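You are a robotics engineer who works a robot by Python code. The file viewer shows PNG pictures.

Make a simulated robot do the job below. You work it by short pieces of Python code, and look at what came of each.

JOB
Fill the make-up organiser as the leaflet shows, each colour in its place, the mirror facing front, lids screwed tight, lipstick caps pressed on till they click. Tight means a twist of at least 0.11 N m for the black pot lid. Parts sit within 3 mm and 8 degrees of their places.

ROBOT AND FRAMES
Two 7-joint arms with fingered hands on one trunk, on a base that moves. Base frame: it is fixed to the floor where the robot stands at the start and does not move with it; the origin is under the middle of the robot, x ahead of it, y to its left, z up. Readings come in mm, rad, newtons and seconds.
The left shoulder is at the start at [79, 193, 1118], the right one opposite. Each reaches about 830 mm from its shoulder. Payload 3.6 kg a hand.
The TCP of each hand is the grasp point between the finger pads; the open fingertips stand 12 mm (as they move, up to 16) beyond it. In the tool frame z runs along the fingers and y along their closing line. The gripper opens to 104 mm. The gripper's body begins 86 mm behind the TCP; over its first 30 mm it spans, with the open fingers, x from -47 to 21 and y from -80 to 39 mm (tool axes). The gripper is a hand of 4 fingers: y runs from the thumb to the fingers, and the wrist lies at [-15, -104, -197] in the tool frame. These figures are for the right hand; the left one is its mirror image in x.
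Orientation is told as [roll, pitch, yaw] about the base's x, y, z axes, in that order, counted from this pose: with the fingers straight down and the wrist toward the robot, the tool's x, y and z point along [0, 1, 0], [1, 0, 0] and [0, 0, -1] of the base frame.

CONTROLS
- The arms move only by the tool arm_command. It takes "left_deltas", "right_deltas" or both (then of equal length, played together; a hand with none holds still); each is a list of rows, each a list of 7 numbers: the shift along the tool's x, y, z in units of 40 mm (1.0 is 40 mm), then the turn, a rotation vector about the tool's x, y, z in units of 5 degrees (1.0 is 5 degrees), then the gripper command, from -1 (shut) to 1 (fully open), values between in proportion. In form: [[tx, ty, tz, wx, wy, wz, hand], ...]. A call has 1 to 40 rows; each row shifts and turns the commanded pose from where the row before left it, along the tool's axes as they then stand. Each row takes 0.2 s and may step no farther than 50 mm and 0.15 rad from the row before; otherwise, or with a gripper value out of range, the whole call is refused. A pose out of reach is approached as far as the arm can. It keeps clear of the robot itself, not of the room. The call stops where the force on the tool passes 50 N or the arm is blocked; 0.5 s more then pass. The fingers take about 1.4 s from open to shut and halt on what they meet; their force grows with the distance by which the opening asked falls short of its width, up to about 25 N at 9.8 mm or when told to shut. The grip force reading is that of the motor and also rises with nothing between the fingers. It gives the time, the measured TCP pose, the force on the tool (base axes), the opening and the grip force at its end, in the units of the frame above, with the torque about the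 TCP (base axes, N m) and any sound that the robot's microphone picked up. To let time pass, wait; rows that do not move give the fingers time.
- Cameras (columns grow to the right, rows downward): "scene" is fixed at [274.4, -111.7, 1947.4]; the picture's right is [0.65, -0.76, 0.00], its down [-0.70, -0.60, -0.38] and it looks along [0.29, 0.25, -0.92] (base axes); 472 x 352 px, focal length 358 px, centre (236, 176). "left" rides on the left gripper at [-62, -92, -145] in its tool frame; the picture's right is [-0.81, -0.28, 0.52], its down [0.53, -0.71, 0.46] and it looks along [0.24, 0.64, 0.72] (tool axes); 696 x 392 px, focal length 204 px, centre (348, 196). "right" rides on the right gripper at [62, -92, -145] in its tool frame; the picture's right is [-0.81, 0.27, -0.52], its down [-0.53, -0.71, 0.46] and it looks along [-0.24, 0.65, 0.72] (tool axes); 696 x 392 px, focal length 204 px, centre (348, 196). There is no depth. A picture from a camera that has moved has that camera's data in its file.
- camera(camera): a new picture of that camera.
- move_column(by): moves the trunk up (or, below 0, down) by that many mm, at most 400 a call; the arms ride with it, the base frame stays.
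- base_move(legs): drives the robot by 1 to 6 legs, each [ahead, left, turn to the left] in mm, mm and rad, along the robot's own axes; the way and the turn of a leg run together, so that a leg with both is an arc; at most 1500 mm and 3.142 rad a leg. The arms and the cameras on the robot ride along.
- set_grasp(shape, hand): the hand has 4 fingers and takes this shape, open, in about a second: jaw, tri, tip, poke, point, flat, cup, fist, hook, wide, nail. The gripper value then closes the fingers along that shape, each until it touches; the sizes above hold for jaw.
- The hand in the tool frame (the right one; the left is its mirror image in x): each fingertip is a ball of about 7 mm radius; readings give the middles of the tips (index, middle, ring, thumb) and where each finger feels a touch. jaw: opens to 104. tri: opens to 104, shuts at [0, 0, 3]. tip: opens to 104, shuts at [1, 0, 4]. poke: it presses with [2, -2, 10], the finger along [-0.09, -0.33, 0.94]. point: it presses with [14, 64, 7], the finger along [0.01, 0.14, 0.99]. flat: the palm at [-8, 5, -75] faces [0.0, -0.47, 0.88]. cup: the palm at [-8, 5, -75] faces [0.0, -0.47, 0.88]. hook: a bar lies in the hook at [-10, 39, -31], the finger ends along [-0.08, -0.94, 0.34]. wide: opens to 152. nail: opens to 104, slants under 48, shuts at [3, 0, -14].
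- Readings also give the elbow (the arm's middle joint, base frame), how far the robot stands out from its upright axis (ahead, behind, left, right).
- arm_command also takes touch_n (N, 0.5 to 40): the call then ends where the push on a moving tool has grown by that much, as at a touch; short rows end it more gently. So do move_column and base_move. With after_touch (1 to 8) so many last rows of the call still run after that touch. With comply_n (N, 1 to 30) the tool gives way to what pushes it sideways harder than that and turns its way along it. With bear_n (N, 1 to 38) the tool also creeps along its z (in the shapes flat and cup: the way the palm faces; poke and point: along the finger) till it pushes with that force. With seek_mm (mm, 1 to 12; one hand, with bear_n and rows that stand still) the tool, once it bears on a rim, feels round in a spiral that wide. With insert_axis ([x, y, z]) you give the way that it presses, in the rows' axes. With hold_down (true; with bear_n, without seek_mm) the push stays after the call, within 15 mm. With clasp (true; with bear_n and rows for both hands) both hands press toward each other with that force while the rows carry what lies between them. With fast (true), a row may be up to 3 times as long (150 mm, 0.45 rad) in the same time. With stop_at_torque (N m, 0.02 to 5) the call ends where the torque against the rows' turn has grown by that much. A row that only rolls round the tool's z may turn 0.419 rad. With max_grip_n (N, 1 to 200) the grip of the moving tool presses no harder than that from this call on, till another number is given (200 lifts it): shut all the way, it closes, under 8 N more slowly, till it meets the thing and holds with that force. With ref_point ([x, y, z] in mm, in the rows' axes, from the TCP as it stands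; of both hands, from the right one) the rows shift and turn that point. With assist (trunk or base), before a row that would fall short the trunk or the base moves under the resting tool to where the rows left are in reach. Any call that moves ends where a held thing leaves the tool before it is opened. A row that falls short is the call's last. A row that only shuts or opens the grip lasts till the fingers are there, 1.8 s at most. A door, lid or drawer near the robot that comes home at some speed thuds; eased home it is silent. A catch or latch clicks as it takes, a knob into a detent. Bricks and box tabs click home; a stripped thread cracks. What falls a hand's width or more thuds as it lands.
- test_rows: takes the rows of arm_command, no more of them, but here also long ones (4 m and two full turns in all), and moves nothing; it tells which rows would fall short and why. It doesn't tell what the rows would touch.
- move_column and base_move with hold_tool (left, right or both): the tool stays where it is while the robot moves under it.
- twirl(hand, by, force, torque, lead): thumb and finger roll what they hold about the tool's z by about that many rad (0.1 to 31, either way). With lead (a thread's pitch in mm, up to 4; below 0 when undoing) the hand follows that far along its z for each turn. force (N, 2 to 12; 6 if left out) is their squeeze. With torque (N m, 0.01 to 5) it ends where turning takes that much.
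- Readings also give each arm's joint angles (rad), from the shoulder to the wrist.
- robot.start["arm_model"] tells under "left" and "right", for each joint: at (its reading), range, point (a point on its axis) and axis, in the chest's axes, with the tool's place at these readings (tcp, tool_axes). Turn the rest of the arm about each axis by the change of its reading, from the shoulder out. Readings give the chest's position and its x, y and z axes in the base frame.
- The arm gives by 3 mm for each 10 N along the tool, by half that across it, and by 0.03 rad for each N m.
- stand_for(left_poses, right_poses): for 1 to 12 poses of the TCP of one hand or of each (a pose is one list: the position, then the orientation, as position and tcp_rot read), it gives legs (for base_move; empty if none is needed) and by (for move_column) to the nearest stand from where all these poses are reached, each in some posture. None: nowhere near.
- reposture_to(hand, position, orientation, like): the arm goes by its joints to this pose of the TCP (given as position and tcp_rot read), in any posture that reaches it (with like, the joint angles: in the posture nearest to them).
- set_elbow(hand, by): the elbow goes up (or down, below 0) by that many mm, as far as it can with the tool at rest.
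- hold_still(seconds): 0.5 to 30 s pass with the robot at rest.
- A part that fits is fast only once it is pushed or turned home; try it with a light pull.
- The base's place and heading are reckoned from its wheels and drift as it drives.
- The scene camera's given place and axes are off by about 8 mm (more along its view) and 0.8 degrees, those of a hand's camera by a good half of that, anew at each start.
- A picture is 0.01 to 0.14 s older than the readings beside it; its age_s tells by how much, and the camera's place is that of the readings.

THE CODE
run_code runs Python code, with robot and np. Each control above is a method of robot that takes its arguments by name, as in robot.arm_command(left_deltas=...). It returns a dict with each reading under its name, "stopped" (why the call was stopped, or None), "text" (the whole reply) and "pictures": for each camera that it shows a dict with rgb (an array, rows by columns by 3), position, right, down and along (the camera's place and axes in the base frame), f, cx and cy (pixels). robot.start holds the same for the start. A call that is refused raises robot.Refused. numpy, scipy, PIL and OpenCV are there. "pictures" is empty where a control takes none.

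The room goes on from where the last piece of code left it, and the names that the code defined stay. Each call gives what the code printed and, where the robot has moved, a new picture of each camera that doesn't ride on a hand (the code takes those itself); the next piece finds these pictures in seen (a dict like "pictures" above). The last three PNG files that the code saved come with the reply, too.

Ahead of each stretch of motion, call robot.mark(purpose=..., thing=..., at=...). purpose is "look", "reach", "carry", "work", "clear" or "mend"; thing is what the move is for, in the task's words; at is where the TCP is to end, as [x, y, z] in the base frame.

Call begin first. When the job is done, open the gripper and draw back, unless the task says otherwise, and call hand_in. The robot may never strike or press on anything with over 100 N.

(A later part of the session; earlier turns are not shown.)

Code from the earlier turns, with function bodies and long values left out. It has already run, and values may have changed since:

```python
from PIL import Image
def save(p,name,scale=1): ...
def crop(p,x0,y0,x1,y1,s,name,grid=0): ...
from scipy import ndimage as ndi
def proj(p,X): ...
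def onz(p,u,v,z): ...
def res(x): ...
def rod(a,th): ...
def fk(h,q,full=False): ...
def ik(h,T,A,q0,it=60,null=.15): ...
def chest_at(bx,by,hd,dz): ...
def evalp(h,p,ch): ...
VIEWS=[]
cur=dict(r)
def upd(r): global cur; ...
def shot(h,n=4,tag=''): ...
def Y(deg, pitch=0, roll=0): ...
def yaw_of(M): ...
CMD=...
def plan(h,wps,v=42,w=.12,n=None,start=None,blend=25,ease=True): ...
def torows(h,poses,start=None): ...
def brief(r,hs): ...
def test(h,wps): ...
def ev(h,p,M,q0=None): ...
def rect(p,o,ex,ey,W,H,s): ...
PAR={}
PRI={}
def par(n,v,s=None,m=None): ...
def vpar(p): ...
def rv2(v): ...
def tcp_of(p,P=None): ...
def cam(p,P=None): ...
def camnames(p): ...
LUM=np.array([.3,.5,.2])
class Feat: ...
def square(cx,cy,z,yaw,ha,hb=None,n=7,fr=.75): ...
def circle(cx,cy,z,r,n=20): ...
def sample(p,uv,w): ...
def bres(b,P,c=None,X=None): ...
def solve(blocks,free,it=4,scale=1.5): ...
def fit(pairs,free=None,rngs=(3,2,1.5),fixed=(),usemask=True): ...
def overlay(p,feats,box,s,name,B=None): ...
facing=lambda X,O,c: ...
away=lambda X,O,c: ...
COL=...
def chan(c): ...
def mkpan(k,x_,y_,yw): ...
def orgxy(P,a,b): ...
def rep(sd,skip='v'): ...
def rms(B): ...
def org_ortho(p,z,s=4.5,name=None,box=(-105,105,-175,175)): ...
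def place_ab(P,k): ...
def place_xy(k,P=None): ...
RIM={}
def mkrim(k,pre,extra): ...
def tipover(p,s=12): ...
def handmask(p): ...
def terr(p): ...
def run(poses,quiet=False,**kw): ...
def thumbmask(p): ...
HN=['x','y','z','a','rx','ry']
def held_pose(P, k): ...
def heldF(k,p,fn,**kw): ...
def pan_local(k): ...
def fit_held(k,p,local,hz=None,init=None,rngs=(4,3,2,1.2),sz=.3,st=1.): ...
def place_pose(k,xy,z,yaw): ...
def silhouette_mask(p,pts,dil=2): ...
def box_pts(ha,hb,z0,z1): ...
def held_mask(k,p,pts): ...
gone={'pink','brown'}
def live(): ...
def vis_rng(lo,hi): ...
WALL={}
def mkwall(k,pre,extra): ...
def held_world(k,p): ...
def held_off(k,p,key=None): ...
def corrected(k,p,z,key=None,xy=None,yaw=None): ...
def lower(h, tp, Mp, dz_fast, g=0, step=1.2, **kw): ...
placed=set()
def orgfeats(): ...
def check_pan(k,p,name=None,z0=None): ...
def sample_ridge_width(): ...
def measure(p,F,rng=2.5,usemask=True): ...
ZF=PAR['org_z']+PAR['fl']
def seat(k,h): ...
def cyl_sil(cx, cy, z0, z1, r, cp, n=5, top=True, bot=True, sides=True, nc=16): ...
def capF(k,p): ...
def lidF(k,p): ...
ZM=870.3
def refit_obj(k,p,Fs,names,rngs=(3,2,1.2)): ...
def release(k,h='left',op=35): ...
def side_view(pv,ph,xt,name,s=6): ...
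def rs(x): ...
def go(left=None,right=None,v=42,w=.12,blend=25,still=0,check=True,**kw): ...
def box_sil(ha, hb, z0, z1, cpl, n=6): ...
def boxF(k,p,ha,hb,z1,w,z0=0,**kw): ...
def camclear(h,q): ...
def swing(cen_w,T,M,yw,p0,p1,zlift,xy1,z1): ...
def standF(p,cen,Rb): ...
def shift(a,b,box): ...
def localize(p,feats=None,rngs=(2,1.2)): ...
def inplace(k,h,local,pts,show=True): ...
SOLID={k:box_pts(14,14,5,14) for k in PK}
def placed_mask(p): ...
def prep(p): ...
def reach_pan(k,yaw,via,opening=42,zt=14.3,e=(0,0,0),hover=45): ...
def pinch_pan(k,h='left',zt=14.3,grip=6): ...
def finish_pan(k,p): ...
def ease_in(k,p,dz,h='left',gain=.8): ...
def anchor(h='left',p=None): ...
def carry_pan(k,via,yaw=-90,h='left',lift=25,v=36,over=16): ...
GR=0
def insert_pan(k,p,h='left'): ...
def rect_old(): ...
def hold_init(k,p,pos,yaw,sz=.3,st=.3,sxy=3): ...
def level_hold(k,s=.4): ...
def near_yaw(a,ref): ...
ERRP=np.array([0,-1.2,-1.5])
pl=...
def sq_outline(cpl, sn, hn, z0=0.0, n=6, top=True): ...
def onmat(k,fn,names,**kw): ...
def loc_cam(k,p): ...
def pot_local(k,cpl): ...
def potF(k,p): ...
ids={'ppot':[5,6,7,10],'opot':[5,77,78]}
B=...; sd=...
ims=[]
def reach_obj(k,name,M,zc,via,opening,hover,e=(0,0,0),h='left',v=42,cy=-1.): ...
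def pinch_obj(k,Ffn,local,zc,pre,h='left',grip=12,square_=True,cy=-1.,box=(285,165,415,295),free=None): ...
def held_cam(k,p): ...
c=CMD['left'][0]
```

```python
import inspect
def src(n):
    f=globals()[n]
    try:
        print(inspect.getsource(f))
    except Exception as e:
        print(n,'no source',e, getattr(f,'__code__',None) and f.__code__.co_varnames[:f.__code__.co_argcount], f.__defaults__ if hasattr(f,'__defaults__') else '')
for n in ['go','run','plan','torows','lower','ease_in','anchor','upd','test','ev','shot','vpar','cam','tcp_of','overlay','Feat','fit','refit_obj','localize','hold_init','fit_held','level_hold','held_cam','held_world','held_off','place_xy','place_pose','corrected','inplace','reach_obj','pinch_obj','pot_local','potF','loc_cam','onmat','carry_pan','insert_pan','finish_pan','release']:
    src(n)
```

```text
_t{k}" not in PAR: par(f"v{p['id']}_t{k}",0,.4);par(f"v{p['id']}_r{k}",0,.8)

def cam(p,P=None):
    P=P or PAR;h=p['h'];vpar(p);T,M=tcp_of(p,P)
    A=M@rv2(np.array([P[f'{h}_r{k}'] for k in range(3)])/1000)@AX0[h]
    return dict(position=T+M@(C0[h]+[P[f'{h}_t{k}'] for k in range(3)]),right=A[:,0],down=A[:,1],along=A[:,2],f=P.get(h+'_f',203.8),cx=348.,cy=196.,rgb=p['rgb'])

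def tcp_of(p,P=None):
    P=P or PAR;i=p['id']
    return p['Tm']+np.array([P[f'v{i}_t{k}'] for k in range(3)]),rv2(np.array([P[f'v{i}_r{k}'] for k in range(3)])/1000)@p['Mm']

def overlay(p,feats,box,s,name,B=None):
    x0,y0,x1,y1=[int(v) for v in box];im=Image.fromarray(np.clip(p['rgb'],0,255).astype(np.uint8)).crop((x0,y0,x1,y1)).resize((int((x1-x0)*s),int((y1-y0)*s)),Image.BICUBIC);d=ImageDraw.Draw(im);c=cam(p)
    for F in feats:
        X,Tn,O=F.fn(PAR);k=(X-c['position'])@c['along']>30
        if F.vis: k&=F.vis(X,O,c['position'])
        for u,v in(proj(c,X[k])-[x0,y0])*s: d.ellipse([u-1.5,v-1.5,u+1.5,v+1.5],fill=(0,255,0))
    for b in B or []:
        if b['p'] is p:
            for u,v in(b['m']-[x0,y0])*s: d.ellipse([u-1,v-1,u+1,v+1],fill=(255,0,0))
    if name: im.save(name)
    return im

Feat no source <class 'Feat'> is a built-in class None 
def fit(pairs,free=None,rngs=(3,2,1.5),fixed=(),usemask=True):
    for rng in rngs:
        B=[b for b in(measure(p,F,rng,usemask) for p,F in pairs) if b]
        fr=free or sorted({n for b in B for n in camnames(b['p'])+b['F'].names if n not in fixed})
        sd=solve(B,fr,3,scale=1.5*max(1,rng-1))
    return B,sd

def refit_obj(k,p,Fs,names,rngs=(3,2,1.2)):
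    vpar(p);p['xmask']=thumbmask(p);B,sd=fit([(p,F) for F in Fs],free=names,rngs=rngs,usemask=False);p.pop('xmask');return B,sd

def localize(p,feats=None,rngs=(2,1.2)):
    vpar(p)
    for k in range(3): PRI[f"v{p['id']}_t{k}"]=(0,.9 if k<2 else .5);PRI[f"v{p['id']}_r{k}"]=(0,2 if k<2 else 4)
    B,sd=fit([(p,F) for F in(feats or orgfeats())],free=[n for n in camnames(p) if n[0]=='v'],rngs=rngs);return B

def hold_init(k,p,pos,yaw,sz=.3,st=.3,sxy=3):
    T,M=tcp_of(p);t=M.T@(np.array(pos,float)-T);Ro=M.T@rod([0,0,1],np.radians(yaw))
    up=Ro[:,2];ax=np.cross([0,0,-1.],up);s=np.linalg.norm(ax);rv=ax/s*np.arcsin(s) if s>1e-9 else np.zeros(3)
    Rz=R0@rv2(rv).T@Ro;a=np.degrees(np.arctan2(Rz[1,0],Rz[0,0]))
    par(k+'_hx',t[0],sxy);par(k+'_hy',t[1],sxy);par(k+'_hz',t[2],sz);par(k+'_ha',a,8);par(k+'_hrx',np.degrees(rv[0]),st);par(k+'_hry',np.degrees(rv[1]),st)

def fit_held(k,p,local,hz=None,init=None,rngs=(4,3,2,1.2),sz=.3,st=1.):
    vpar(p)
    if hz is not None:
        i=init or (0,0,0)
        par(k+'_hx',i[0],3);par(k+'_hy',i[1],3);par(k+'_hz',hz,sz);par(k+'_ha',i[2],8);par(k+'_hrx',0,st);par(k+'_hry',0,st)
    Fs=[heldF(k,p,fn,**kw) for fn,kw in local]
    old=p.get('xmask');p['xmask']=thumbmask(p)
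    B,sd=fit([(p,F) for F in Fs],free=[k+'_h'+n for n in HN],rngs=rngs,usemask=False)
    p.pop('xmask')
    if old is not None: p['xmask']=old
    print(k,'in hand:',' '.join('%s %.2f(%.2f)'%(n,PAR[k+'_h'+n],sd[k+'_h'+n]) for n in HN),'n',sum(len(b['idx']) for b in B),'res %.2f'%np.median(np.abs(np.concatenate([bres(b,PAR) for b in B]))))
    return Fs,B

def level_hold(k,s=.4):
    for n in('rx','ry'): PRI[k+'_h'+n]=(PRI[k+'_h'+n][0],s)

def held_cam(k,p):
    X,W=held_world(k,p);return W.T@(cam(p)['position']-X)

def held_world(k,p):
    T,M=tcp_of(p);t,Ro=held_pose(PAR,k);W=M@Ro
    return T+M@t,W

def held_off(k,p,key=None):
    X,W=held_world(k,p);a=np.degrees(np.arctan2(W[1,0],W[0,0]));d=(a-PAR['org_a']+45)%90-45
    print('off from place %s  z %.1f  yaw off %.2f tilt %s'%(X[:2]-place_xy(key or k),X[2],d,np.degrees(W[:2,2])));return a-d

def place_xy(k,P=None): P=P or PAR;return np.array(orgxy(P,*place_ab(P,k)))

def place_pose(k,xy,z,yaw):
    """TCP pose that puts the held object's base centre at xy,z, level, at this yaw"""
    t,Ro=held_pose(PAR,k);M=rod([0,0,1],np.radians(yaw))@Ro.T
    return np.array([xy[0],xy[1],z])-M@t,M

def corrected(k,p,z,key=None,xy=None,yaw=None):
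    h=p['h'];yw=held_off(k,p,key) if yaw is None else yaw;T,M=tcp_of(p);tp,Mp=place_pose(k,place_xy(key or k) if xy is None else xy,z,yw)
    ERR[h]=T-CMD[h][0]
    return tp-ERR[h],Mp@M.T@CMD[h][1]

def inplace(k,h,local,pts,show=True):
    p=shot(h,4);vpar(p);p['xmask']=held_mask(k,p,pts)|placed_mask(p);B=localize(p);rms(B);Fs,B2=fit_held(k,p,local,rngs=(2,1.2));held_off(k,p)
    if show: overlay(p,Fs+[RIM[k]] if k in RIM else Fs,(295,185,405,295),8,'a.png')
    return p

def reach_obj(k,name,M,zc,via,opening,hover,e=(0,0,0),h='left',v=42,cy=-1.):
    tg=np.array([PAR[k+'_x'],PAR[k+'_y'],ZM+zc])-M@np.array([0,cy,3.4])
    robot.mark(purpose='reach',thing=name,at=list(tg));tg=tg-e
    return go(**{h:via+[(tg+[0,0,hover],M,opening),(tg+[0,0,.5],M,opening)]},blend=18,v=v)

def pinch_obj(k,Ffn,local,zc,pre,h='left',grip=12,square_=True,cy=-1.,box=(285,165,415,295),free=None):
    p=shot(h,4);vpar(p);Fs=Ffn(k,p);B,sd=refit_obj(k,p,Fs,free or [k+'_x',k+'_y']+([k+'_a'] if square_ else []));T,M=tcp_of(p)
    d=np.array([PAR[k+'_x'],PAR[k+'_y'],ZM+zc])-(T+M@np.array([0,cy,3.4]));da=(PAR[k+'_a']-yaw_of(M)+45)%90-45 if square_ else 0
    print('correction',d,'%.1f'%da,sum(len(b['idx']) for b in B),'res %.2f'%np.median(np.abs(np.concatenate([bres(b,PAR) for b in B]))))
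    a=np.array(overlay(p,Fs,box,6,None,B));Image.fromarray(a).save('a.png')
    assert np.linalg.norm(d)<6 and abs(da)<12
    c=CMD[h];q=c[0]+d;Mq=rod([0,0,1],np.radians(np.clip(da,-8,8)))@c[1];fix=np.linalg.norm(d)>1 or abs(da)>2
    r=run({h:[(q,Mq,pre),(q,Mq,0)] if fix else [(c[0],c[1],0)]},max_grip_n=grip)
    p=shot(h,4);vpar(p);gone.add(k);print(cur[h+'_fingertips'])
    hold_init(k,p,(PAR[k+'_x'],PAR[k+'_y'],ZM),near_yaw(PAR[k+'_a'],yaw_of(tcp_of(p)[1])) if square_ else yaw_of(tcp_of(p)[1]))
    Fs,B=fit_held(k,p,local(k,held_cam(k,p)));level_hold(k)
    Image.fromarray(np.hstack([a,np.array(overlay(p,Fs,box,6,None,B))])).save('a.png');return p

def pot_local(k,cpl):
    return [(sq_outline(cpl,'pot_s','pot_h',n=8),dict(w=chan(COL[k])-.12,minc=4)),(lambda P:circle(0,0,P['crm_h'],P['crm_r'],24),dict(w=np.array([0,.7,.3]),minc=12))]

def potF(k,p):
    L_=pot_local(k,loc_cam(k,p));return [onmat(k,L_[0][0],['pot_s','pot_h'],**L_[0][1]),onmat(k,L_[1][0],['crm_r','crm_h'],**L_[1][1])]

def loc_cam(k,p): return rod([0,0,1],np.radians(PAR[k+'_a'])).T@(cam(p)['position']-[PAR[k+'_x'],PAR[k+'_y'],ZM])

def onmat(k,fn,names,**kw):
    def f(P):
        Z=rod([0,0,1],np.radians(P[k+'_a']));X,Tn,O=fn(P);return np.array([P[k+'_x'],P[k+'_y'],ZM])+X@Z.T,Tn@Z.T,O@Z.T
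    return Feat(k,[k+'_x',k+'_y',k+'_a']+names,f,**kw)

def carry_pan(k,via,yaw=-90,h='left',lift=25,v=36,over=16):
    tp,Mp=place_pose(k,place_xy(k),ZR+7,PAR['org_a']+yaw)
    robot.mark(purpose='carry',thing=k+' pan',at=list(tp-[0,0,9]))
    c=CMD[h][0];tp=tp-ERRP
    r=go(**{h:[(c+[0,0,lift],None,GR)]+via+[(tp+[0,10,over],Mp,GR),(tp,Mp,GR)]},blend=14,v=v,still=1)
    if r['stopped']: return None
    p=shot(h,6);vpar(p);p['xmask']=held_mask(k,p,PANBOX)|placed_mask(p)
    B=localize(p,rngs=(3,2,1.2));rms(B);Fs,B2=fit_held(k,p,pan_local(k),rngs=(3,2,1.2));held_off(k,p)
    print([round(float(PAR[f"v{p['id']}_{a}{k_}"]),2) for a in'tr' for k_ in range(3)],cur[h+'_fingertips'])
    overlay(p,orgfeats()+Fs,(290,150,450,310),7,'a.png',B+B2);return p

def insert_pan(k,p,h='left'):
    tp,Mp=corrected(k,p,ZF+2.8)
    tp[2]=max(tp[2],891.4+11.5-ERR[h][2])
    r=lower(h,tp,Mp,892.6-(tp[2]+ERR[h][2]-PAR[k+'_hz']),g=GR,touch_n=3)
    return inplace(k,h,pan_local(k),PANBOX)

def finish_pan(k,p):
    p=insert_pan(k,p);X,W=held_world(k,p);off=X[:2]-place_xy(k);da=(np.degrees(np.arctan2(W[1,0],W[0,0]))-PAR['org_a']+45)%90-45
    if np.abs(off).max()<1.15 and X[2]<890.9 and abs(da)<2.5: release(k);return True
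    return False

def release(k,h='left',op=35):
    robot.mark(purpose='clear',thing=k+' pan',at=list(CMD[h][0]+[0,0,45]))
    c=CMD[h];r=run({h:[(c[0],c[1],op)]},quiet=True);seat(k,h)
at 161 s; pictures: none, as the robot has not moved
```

```python
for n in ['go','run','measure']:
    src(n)
p=shot('left',8);vpar(p)
crop(p,285,165,415,295,8,'a.png',10)
save(p,'b.png',2)
print(tcp_of(p)[0],yaw_of(tcp_of(p)[1]),cur['left_fingertips'],cur['left_opening'] if 'left_opening' in cur else cur.keys())
```

```text
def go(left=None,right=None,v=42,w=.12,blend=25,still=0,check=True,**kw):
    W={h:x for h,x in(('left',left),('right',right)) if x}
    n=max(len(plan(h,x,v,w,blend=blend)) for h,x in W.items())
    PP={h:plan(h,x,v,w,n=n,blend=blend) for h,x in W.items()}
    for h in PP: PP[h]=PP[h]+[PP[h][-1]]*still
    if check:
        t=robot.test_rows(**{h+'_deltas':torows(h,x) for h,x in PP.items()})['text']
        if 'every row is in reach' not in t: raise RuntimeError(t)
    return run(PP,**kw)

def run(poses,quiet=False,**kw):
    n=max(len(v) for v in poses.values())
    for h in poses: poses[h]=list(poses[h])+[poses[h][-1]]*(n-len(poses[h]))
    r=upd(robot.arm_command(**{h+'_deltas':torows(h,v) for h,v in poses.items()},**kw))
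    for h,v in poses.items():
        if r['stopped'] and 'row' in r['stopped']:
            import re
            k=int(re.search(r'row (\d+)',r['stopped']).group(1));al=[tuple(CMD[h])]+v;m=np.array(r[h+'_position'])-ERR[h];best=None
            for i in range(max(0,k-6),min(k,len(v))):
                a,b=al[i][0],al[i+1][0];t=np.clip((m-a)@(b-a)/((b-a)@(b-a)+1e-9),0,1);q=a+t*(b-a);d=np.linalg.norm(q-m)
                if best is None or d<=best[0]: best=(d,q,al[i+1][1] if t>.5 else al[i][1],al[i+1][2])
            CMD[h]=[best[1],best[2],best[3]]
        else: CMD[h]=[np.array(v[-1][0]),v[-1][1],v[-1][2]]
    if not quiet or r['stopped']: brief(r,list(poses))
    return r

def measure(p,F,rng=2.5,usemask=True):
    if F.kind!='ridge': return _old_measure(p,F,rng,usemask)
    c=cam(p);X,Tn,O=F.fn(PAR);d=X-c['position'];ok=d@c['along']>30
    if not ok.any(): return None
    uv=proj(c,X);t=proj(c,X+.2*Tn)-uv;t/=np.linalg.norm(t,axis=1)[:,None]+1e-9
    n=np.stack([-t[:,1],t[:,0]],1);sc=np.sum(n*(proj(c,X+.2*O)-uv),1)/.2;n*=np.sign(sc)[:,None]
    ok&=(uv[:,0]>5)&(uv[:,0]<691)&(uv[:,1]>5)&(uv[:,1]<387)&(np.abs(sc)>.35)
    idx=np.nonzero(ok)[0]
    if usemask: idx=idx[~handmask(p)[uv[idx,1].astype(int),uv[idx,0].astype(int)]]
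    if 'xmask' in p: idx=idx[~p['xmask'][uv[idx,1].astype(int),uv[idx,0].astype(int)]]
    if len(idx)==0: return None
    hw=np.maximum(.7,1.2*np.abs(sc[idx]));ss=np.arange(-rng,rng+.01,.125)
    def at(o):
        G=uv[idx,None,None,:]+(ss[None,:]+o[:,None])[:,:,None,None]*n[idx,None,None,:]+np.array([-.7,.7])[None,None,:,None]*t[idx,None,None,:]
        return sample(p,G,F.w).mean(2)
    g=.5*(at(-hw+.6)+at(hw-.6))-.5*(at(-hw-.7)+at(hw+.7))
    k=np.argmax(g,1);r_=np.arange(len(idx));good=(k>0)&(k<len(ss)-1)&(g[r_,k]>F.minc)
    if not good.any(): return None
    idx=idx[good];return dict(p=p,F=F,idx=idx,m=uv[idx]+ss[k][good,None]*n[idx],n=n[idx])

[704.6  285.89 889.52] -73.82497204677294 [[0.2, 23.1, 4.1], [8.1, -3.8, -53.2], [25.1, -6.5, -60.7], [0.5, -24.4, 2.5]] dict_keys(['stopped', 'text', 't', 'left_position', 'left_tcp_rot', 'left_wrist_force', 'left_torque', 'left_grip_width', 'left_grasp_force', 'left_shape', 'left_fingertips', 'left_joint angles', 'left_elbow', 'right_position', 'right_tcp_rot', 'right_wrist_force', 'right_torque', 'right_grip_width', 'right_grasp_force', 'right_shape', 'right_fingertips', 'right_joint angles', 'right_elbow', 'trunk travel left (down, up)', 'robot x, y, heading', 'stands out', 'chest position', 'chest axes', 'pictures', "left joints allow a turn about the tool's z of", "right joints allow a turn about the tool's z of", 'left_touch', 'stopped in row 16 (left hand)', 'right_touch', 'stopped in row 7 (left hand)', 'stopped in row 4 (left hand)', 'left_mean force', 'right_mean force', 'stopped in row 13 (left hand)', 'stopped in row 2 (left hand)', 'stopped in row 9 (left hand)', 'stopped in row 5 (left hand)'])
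at 161 s; pictures: a.png, b.png
```

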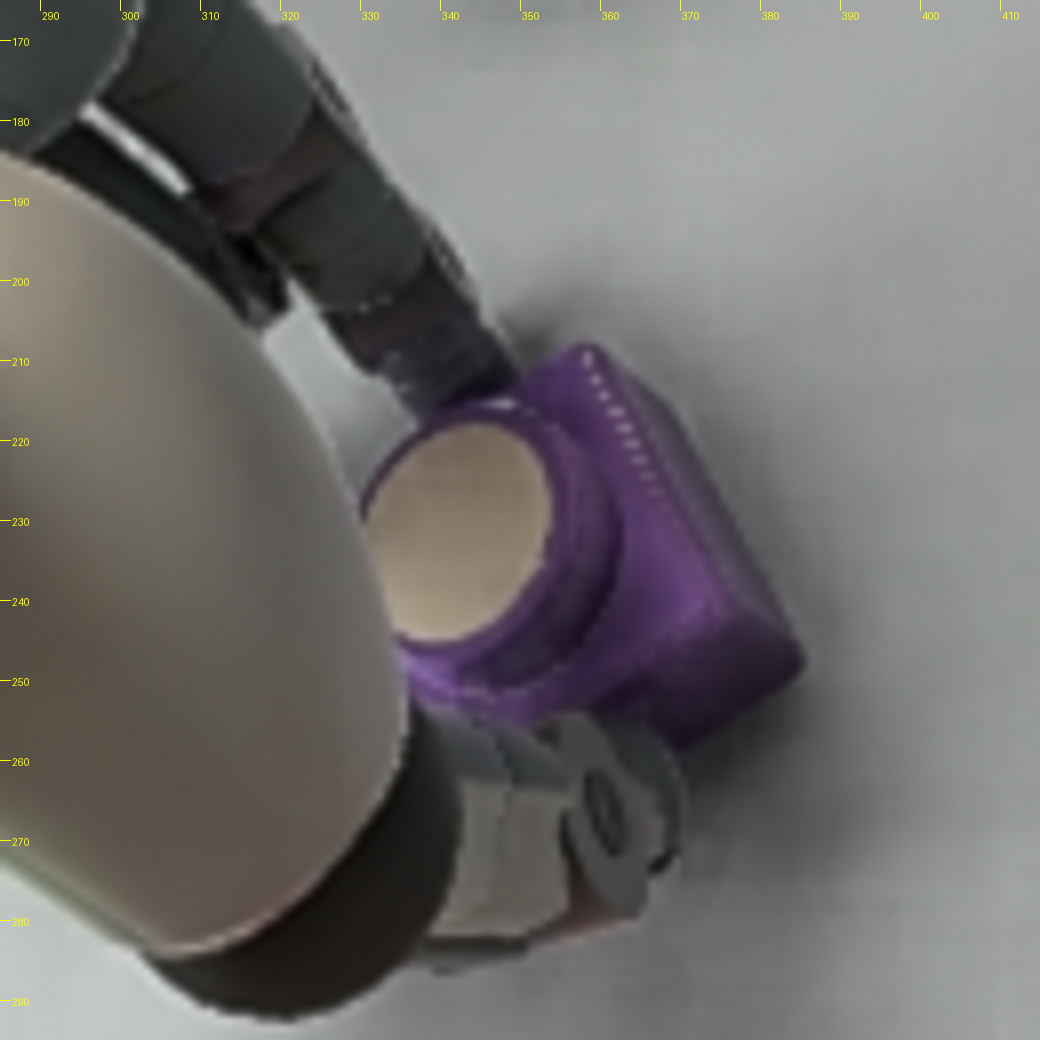

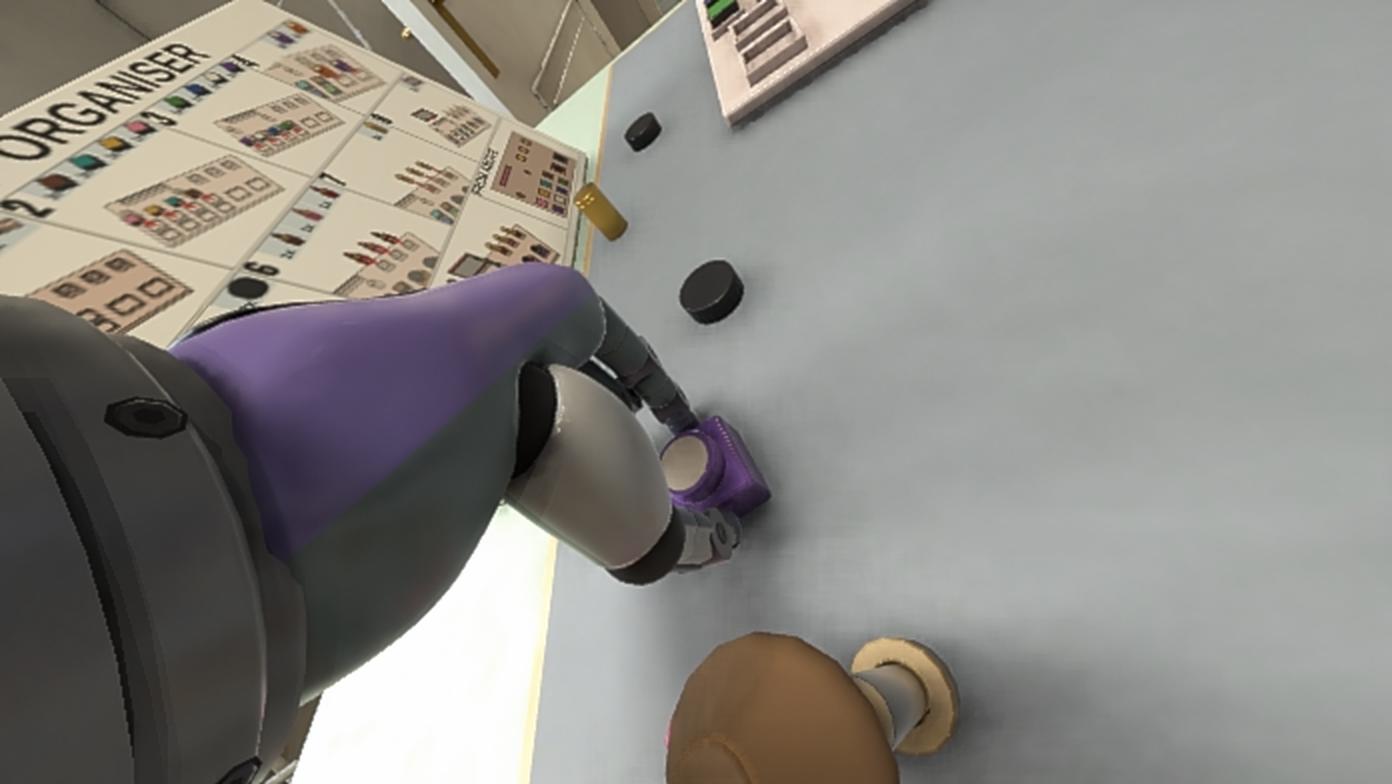

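```python
c=cam(p);T,M=tcp_of(p)
def edge_pts(p,a,b,w,n=12,rng=3,sgn=1):
    a=np.array(a,float);b=np.array(b,float);t=(b-a)/np.linalg.norm(b-a);nn=np.array([-t[1],t[0]]);ss=np.arange(-rng,rng+.01,.125);out=[]
    for f in np.linspace(0,1,n):
        q=a+(b-a)*f;G=q[None,None,:]+ss[:,None,None]*nn+np.array([-.7,0,.7])[None,:,None]*t
        v=sample(p,G,w).mean(1);g=np.gradient(ndi.gaussian_filter1d(v,3))*sgn
        out.append(q+ss[np.argmax(np.abs(g) if sgn==1 else g)]*nn)
    return np.array(out)
def line(P):
    m=P.mean(0);u,s,vt=np.linalg.svd(P-m);return m,vt[0],s[1]/np.sqrt(len(P))
for name,a,b,z,w in [('side bottom',(371,219),(384,244),ZM+.5,LUM),('near bottom',(372,257.5),(383,250),ZM+.5,LUM),('near bottom c',(372,257.5),(383,250),ZM+.5,chan(COL['ppot'])-.12),('far top',(350.5,212),(356.5,208.3),ZM+22,LUM),('ridge',(359,211),(367,226),ZM+22,LUM)]:
    E=edge_pts(p,a,b,w,rng=2);W=np.array([onz(c,u,v,z) for u,v in E]);m,d,s=line(W[:,:2]);loc=(W-T)@M
    print(name,m.round(1),'dir %.1f'%((np.degrees(np.arctan2(d[1],d[0]))+45)%90-45),'res %.2f'%s,'tool',loc[0].round(1),loc[-1].round(1))
W=np.array([onz(c,u,v,ZM+21.7) for u,v in[(358.5,209.5),(359.4,212),(360.4,213.8),(361.4,215.9),(362.4,217.6),(363.3,219.7),(364.2,221.6),(365.3,223.8),(367,227)]]);m,d,s=line(W[:,:2]);print(m,(np.degrees(np.arctan2(d[1],d[0]))+45)%90-45,s,((W-T)@M).round(1))
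print((onz(c,385.5,247.5,ZM+.5)-T)@M,(onz(c,358.5,207.7,ZM+22)-T)@M)
```

```text
side bottom [685.9 279.9] dir 20.4 res 0.11 tool [-18.7  14.4  18.7] [-20.5 -12.5  18.6]
near bottom [688.1 299.5] dir 20.6 res 0.09 tool [ -6.5 -17.9  18.7] [-17.7 -17.2  18.7]
near bottom c [688.1 299.5] dir 20.1 res 0.07 tool [ -6.6 -18.1  18.7] [-17.7 -17.2  18.7]
far top [696.4 265.6] dir 5.6 res 0.42 tool [-10.2  18.9  -2.8] [-16.6  17.1  -2.8]
ridge [687.8 275.6] dir 21.7 res 0.16 tool [-18.3  13.4  -2.8] [-19.7  -2.7  -2.9]
[688.92 274.82] 19.521547974738525 0.0731915208052582 [[-17.7  15.3  -2.5]
 [-17.6  12.6  -2.5]
 [-17.9  10.6  -2.5]
 [-18.    8.3  -2.5]
 [-18.2   6.4  -2.5]
 [-18.2   4.2  -2.5]
 [-18.3   2.3  -2.5]
 [-18.5  -0.   -2.5]
 [-18.8  -3.3  -2.6]]
[-20.33 -15.77  18.64] [-18.43  16.63  -2.85]
at 161 s; pictures: none, as the robot has not moved
```

```python
def pot_local(k,cpl):
    X,Tn,O=box_sil(PAR['pot_s'],PAR['pot_s'],0.,PAR['pot_h'],cpl,10);s0,h0=PAR['pot_s'],PAR['pot_h']
    lo=X[:,2]<.01
    f1=lambda P:(X[lo]*np.array([P['pot_s']/s0,P['pot_s']/s0,1])+[0,0,.3],Tn[lo],O[lo])
    return [(f1,dict(w=-LUM if k=='ppot' else chan(COL[k])-.12,minc=4)),(lambda P:circle(0,0,P['crm_h'],P['crm_r'],24),dict(w=np.array([0,.7,.3]),minc=12))]
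par('pot_s',18.5,.5);par('crm_h',29.7,.7);par('crm_r',11.4,.5)
k='ppot';PAR[k+'_ha']=4.1;PAR[k+'_hx']=-1;PAR[k+'_hrx']=0;PAR[k+'_hry']=0;PAR[k+'_hz']=T[2]-ZM
for n_,s_ in(('hx',3),('hy',3),('ha',8),('hrx',.2),('hry',.2),('hz',.2)): PRI[k+'_'+n_]=(PAR[k+'_'+n_],s_)
loc=pot_local(k,held_cam(k,p));Fs=[heldF(k,p,fn,**kw) for fn,kw in loc]
for F in Fs: F.names=F.names+['pot_s','crm_h','crm_r']
p['xmask']=thumbmask(p)
B,sd=fit([(p,F) for F in Fs],free=[k+'_h'+n for n in HN]+['pot_s','crm_h','crm_r'],rngs=(3,2,1.2),usemask=False);p.pop('xmask')
print({n:(round(PAR[n],2),round(s,2)) for n,s in sd.items()},np.median(np.abs(np.concatenate([bres(b,PAR) for b in B]))),[len(b['idx']) for b in B])
ex=[heldF(k,p,lambda P:square(0,0,P['pot_h'],0,P['pot_s']-.5)),heldF(k,p,lambda P:circle(0,0,P['crm_h'],P['nk_r']))]
overlay(p,Fs+ex,(315,195,395,275),12,'a.png',B)
print(held_world(k,p)[0])
```

```text
{'ppot_hx': (np.float64(-0.79), np.float64(0.3)), 'ppot_hy': (np.float64(0.43), np.float64(0.32)), 'ppot_hz': (np.float64(19.22), np.float64(0.2)), 'ppot_ha': (np.float64(4.53), np.float64(0.54)), 'ppot_hrx': (np.float64(-0.03), np.float64(0.19)), 'ppot_hry': (np.float64(-0.07), np.float64(0.19)), 'pot_s': (np.float64(18.82), np.float64(0.28)), 'crm_h': (np.float64(29.62), np.float64(0.48)), 'crm_r': (np.float64(10.99), np.float64(0.11))} 0.05383481255348704 [14, 16]
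[704.04 285.27 870.3 ]
at 161 s; pictures: a.png
```

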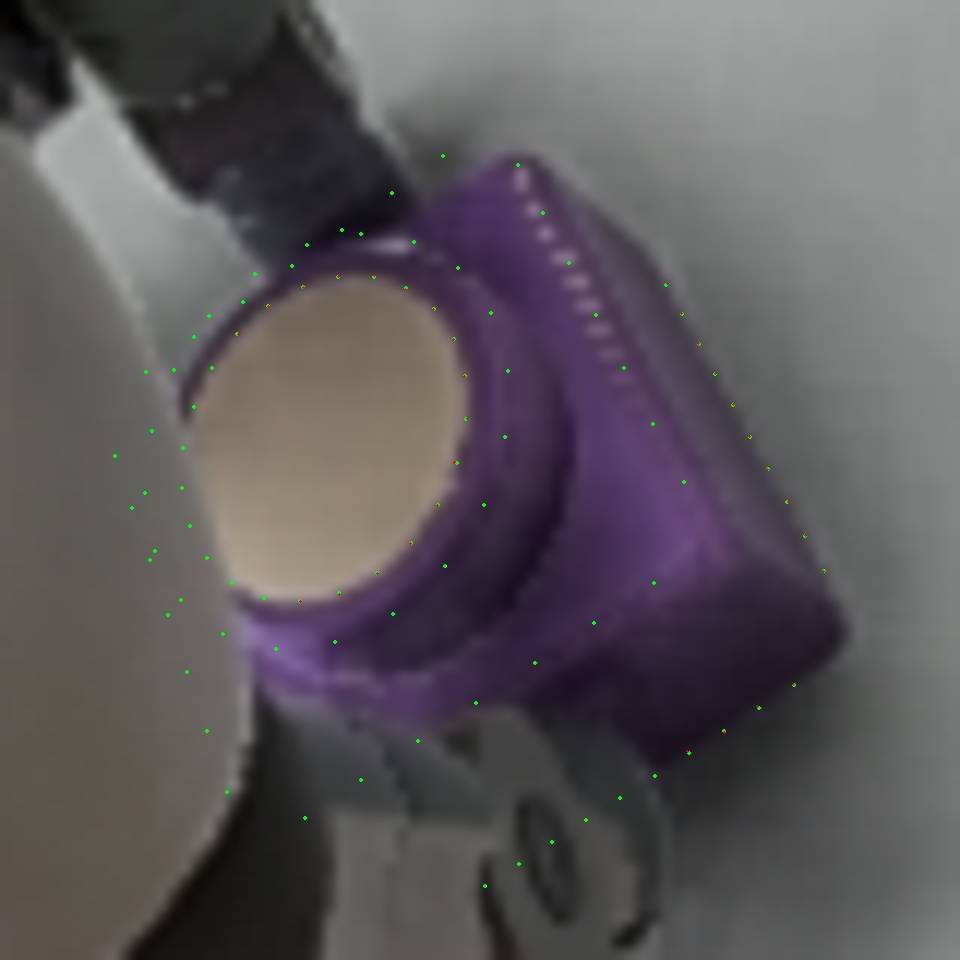

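```python
par('pot_s',18.65,.2);par('pot_h',20.7,.5);par('crm_h',29.6,.2);par('crm_r',11.0,.2)
Fs,B=fit_held(k,p,pot_local(k,held_cam(k,p)),rngs=(2,1.2));level_hold(k);PRI[k+'_hz']=(PAR[k+'_hz'],.3)
POTBOX=np.vstack([box_pts(19,19,0,22),box_pts(13,13,22,31)])
SOLID['ppot']=POTBOX;SOLID['opot']=POTBOX
print(GR,ERRP,RIM.keys(),WALL.keys())
def carry_obj(k,name,via,yaw,zh,local,pts,h='left',lift=25,v=31,over=12,key=None,xy=None,zend=None,box=(290,150,450,310),w=.12,lead=(0,10)):
    tp,Mp=place_pose(k,place_xy(key or k) if xy is None else xy,zh,PAR['org_a']+yaw)
    robot.mark(purpose='carry',thing=name,at=list(tp-[0,0,zh-(zend or ZF)]))
    c=CMD[h][0];tp=tp-ERRP
    r=go(**{h:[(c+[0,0,lift],None,0)]+via+[(tp+[lead[0],lead[1],over],Mp,0),(tp,Mp,0)]},blend=14,v=v,still=1,w=w)
    if r['stopped']: return None
    return measure_at(k,h,local,pts,key,box)
def measure_at(k,h,local,pts,key=None,box=(290,150,450,310),rngs=(3,2,1.2)):
    p=shot(h,6);vpar(p);p['xmask']=held_mask(k,p,pts)|placed_mask(p)
    B=localize(p,rngs=rngs);rms(B);Fs,B2=fit_held(k,p,local(k,held_cam(k,p)),rngs=rngs);held_off(k,p,key)
    print([round(float(PAR[f"v{p['id']}_{a}{k_}"]),2) for a in'tr' for k_ in range(3)],cur[h+'_fingertips'])
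    overlay(p,orgfeats()+Fs,box,7,'a.png',B+B2);return p
p=carry_obj('ppot','purple pot',[((690,240,926),None,0)],-90,900.6,pot_local,POTBOX,lift=30)
```

```text
ppot in hand: x -0.93(0.10) y 0.37(0.16) z 19.18(0.19) a 4.33(0.54) rx 0.01(0.18) ry -0.17(0.16) n 31 res 0.07
0 [ 0.  -1.2 -1.5] dict_keys(['brown', 'teal', 'gold', 'pink', 'green', 'blue', 'white', 'purple', 'ppot', 'opot', 'lbrown', 'lpink', 'lred', 'brT', 'brK', 'mirror']) dict_keys(['brown', 'teal', 'gold', 'pink', 'green', 'blue', 'white', 'purple', 'ppot', 'opot', 'lbrown', 'lpink', 'lred'])
t 164.1 stopped None
 left pos [625.2 -26.7 920. ] err [-0.76 -2.03 -1.28] rot_err [ 0.14  0.28 -0.06] yaw -92.3 F [-0.7, -0.1, -0.1] Tq [0.0, 0.01, 0.01] w 32.5 gf 14.0 q [ 1.57  0.96 -1.42  2.    1.53 -0.9  -0.41] elbow [ 541.  349. 1147.]
  | left_touch: [[-0.6, 18.9, 4.0], -, -, [0.9, -19.0, 3.1]]
  | left joints allow a turn about the tool's z of: [2.967, -2.793]
{87: (243, 0.24)}
ppot in hand: x -0.32(0.26) y -0.02(0.24) z 19.13(0.28) a 6.24(1.30) rx -0.03(0.32) ry -0.05(0.39) n 20 res 0.06
off from place [0.52 0.08]  z 901.2  yaw off 1.67 tilt [-0.06 -0.07]
[0.41, 0.86, 0.01, 1.41, -3.05, -3.02] [[0.2, 23.1, 4.1], [8.0, -2.6, -59.2], [25.8, -3.7, -65.9], [0.0, -24.5, 2.2]]
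at 164 s; pictures: scene, a.png
```

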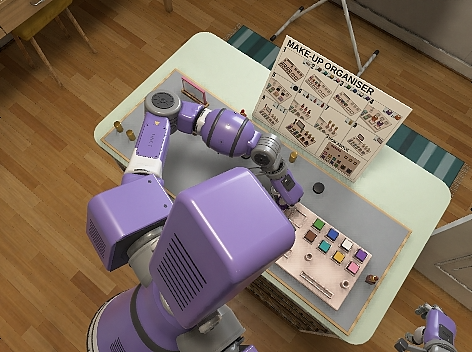

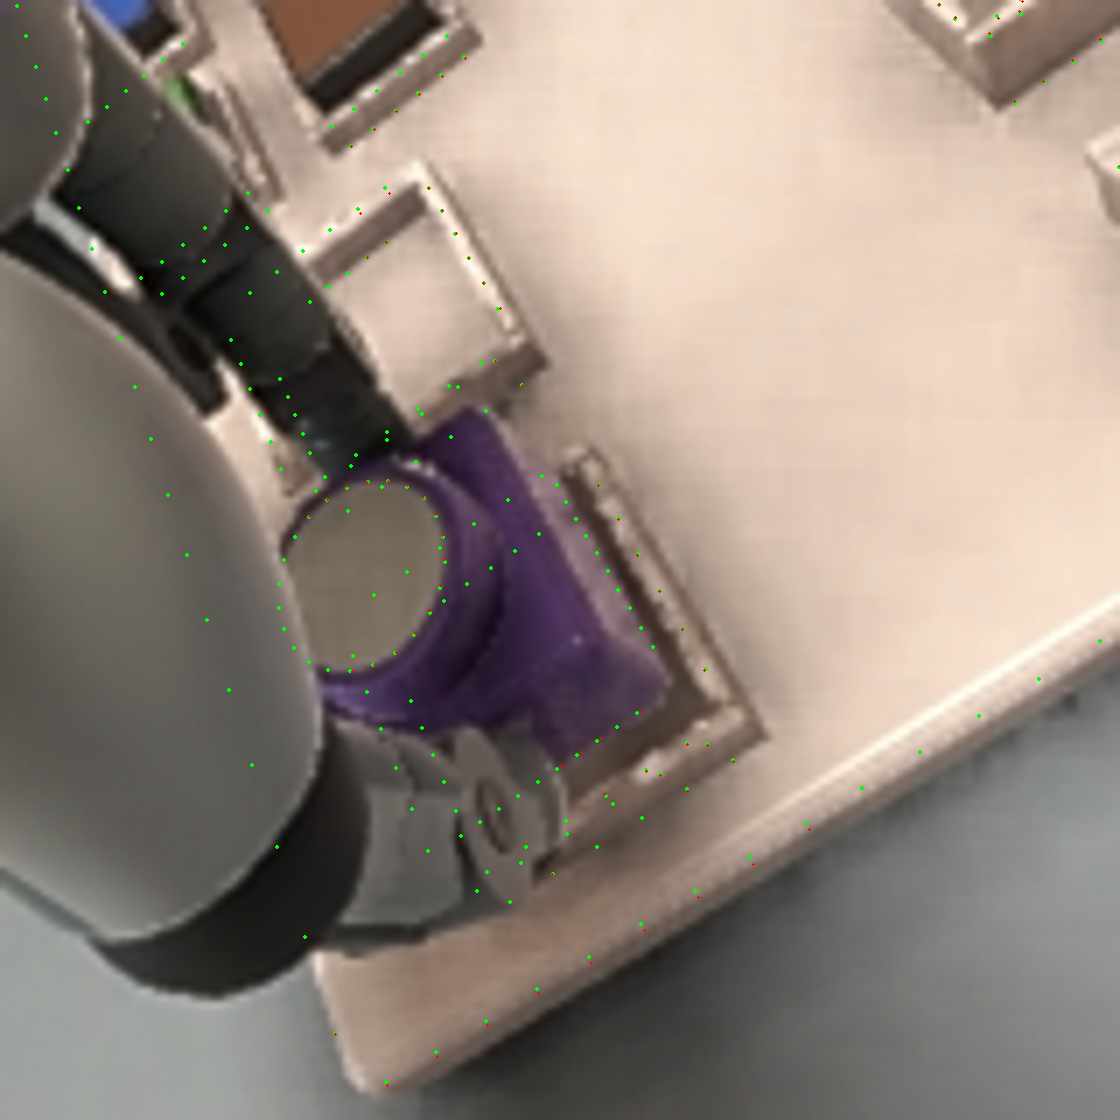

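```python
POTW={'ppot':np.array([0,-1.,1.]),'opot':np.array([1.,-.5,-.5])}
def pot_local(k,cpl):
    X,Tn,O=box_sil(PAR['pot_s'],PAR['pot_s'],0.,PAR['pot_h'],cpl,10);s0,h0=PAR['pot_s'],PAR['pot_h']
    lo=X[:,2]<.01
    f1=lambda P:(X[lo]*np.array([P['pot_s']/s0,P['pot_s']/s0,1])+[0,0,.3],Tn[lo],O[lo])
    return [(f1,dict(w=POTW[k],minc=3)),(lambda P:circle(0,0,P['crm_h'],P['crm_r'],24),dict(w=np.array([0,.7,.3]),minc=12))]
p0=VIEWS[p['id']-1]
PAR['ppot_ha']=4.3;PAR['ppot_hx']=-.9;PAR['ppot_hy']=.37
Fs,B=fit_held(k,p,pot_local(k,held_cam(k,p)),rngs=(2,1.2));held_off(k,p)
a=overlay(p,Fs,(325,200,405,275),9,None,B);b=overlay(p0,[heldF(k,p0,fn,**kw) for fn,kw in pot_local(k,held_cam(k,p0))],(325,200,405,275),9,None)
Image.fromarray(np.hstack([np.array(a),np.array(b)])).save('a.png')
```

```text
ppot in hand: x -0.90(0.12) y 0.05(0.20) z 19.09(0.27) a 4.35(0.58) rx -0.16(0.29) ry -0.82(0.24) n 31 res 0.11
off from place [-0.06  0.04]  z 901.3  yaw off -0.22 tilt [0.71 0.03]
at 164 s; pictures: a.png
```

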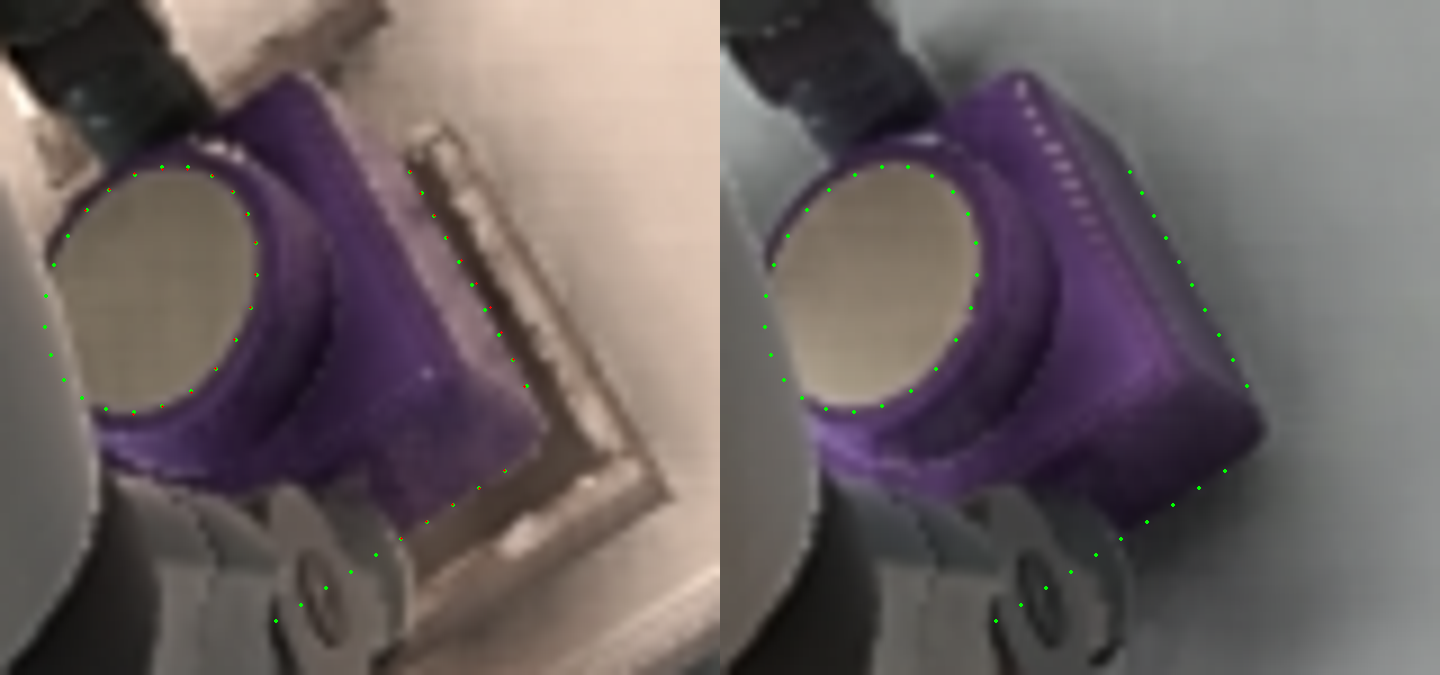

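```python
def insert_obj(k,p,zend,zrim,local,pts,h='left',key=None,touch=3,step=1.2):
    tp,Mp=corrected(k,p,zend,key)
    r=lower(h,tp,Mp,zrim+1.2-zend,g=0,step=step,touch_n=touch)
    p=shot(h,4);vpar(p);p['xmask']=held_mask(k,p,pts)|placed_mask(p);B=localize(p);rms(B);Fs,B2=fit_held(k,p,local(k,held_cam(k,p)),rngs=(2,1.2));held_off(k,p,key)
    overlay(p,Fs+[RIM[key or k]],(295,185,405,295),8,'a.png');return p
p=insert_obj('ppot',p,886.6,893.6,pot_local,POTBOX)
```

```text
off from place [-0.06  0.04]  z 901.3  yaw off -0.22 tilt [0.71 0.03]
t 166.0 stopped stopped in row 7 (left hand): the force on the tool changed by as much as was asked; the commanded pose now lies on the row's line, as far along as the tool got
 left pos [625.4 -26.3 911.5] err [-0.39 -1.58 -0.94] rot_err [-0.1   0.19 -0.33] yaw -92.4 F [-1.2, -0.6, -0.3] Tq [-0.02, 0.0, -0.02] w 32.5 gf 13.8 q [ 1.55  0.97 -1.42  2.    1.51 -0.88 -0.42] elbow [ 536.  346. 1141.]
  | left_touch: [[0.0, 18.4, 4.0], -, -, [-0.3, -18.9, 3.1]]
  | left joints allow a turn about the tool's z of: [2.967, -2.793]
  | stopped in row 7 (left hand): the force on the tool changed by as much as was asked; the commanded pose now lies on the row's line, as far along as the tool got
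{88: (300, 0.33)}
ppot in hand: x -0.93(0.12) y 0.39(0.21) z 19.20(0.27) a 4.38(0.58) rx -0.42(0.30) ry -0.44(0.24) n 30 res 0.12
off from place [0.15 0.24]  z 892.8  yaw off -0.18 tilt [-0.41  0.51]
at 166 s; pictures: scene, a.png
```

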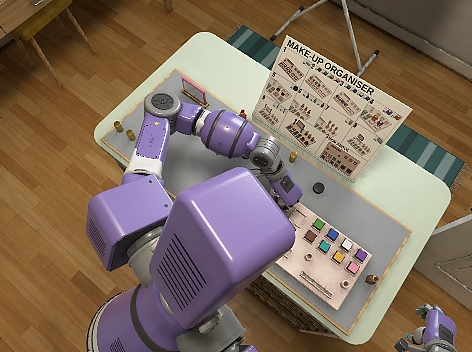

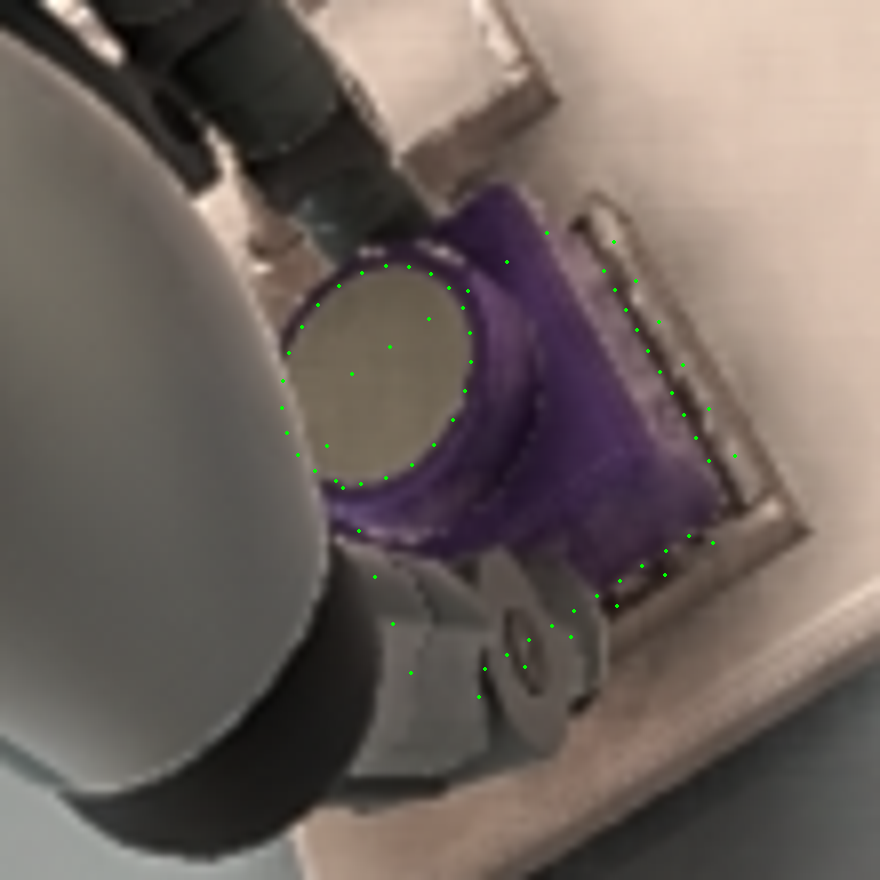

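```python
c=CMD['left'];q=c[0]+[-.5,-.3,0];n=7
r=run({'left':[(q-[0,0,6.2*(i+1)/n],c[1],0) for i in range(n)]},touch_n=4)
def look_in(k,local,pts,h='left',key=None,box=(295,185,405,295)):
    p=shot(h,4);vpar(p);p['xmask']=held_mask(k,p,pts)|placed_mask(p);B=localize(p);rms(B);Fs,B2=fit_held(k,p,local(k,held_cam(k,p)),rngs=(2,1.2));held_off(k,p,key)
    overlay(p,Fs+[RIM[key or k]],box,8,'a.png');return p
p=look_in('ppot',pot_local,POTBOX)
```

```text
t 167.8 stopped stopped in row 7 (left hand): the force on the tool changed by as much as was asked; the commanded pose now lies on the row's line, as far along as the tool got
 left pos [625.7 -25.5 908.8] err [ 0.41 -0.48 -0.94] rot_err [-0.1   0.19 -0.33] yaw -92.4 F [0.1, -1.0, -0.6] Tq [-0.01, -0.01, -0.02] w 32.5 gf 14.4 q [ 1.54  0.97 -1.42  2.    1.5  -0.87 -0.42] elbow [ 535.  349. 1141.]
  | left_touch: [[-0.4, 18.9, 3.4], -, -, [-0.4, -18.9, 3.3]]
  | left joints allow a turn about the tool's z of: [2.967, -2.793]
  | stopped in row 7 (left hand): the force on the tool changed by as much as was asked; the commanded pose now lies on the row's line, as far along as the tool got
{89: (290, 0.34)}
ppot in hand: x -0.70(0.14) y 0.66(0.24) z 19.28(0.28) a 4.79(0.67) rx -0.68(0.32) ry -0.75(0.26) n 31 res 0.25
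off from place [0.12 0.09]  z 890.1  yaw off 0.28 tilt [-0.08  0.73]
at 168 s; pictures: scene, a.png
```

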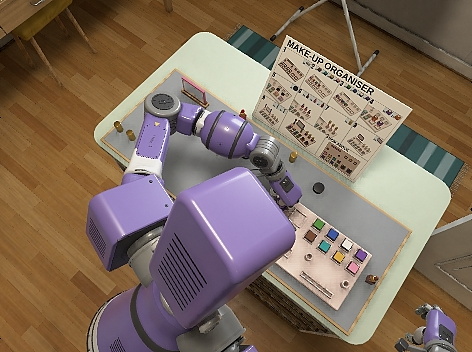

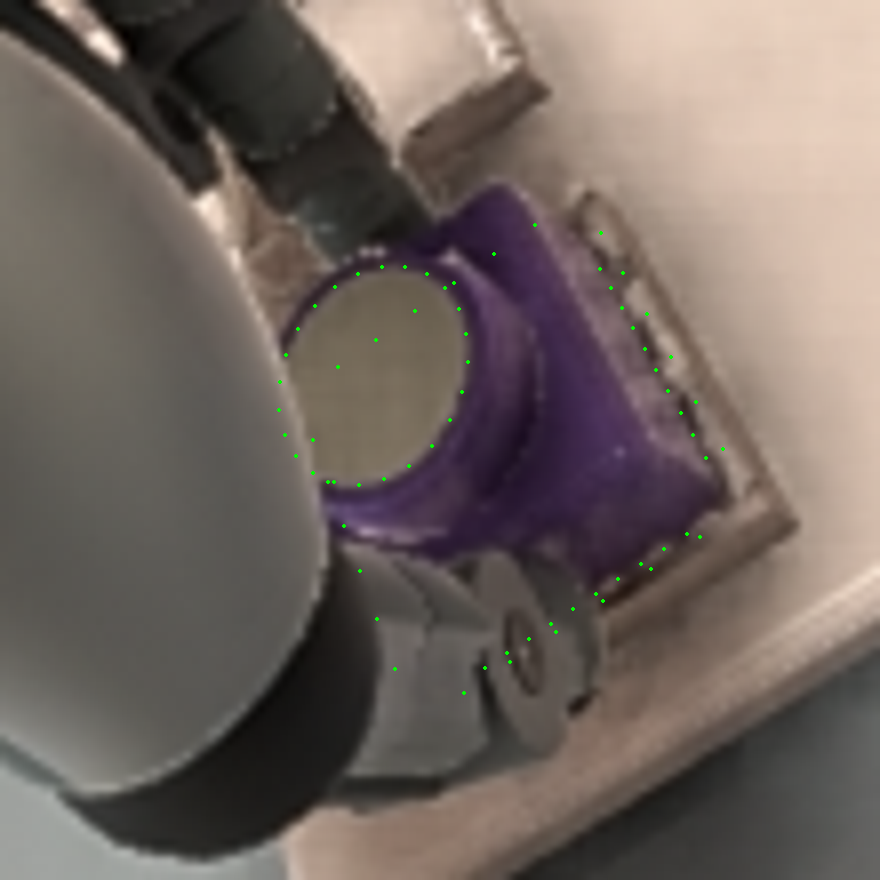

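```python
def placedF(k,fn,names=(),**kw):
    def f(P):
        W=rv2(np.radians([P[k+'_prx'],P[k+'_pry'],0]))@rod([0,0,1],np.radians(P[k+'_pa']));X,Tn,O=fn(P)
        return np.array([P[k+'_px'],P[k+'_py'],P[k+'_pz']])+X@W.T,Tn@W.T,O@W.T
    return Feat(k+'_pl',[k+'_p'+n for n in('x','y','z','a','rx','ry')]+list(names),f,**kw)
def seat_pot(k,h='left',z0=ZF):
    p=shot(h,6);vpar(p);xy=place_xy(k);placed.add(k);p['xmask']=placed_mask(p);B=localize(p);rms(B)
    par(k+'_px',xy[0],.4);par(k+'_py',xy[1],.4);par(k+'_pz',z0,4);par(k+'_pa',PAR['org_a'],1);par(k+'_prx',0,.5);par(k+'_pry',0,.5)
    F=placedF(k,lambda P:circle(0,0,P['crm_h'],P['crm_r'],24),w=np.array([0,.7,.3]),minc=12)
    p['xmask']=thumbmask(p);B,sd=fit([(p,F)],free=F.names,rngs=(4,3,2,1.2),usemask=False)
    print(k,'off',np.array([PAR[k+'_px'],PAR[k+'_py']])-xy,'z %.1f'%PAR[k+'_pz'],len(B[0]['idx']))
    overlay(p,[F,RIM[k]],(295,185,405,295),8,'a.png',B);return p
robot.mark(purpose='clear',thing='purple pot',at=list(CMD['left'][0]+[0,0,50]))
c=CMD['left'];r=run({'left':[(c[0],c[1],47)]})
p=seat_pot('ppot')
```

```text
t 169.3 stopped None
 left pos [625.9 -25.1 909. ] err [ 0.61 -0.08 -0.74] rot_err [-0.1   0.19 -0.33] yaw -92.4 F [-0.1, 0.3, -0.5] Tq [0.03, 0.01, -0.03] w 47.7 gf 0.0 q [ 1.54  0.97 -1.42  2.    1.5  -0.87 -0.42] elbow [ 536.  345. 1143.]
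  | left_mean force: [-0.23, -0.29, -0.19]
  | right_mean force: [0.07, 0.15, 0.21]
  | left joints allow a turn about the tool's z of: [2.967, -2.793]
{90: (292, 0.32)}
ppot off [0.06 0.2 ] z 885.8 18
at 169 s; pictures: scene, a.png
```

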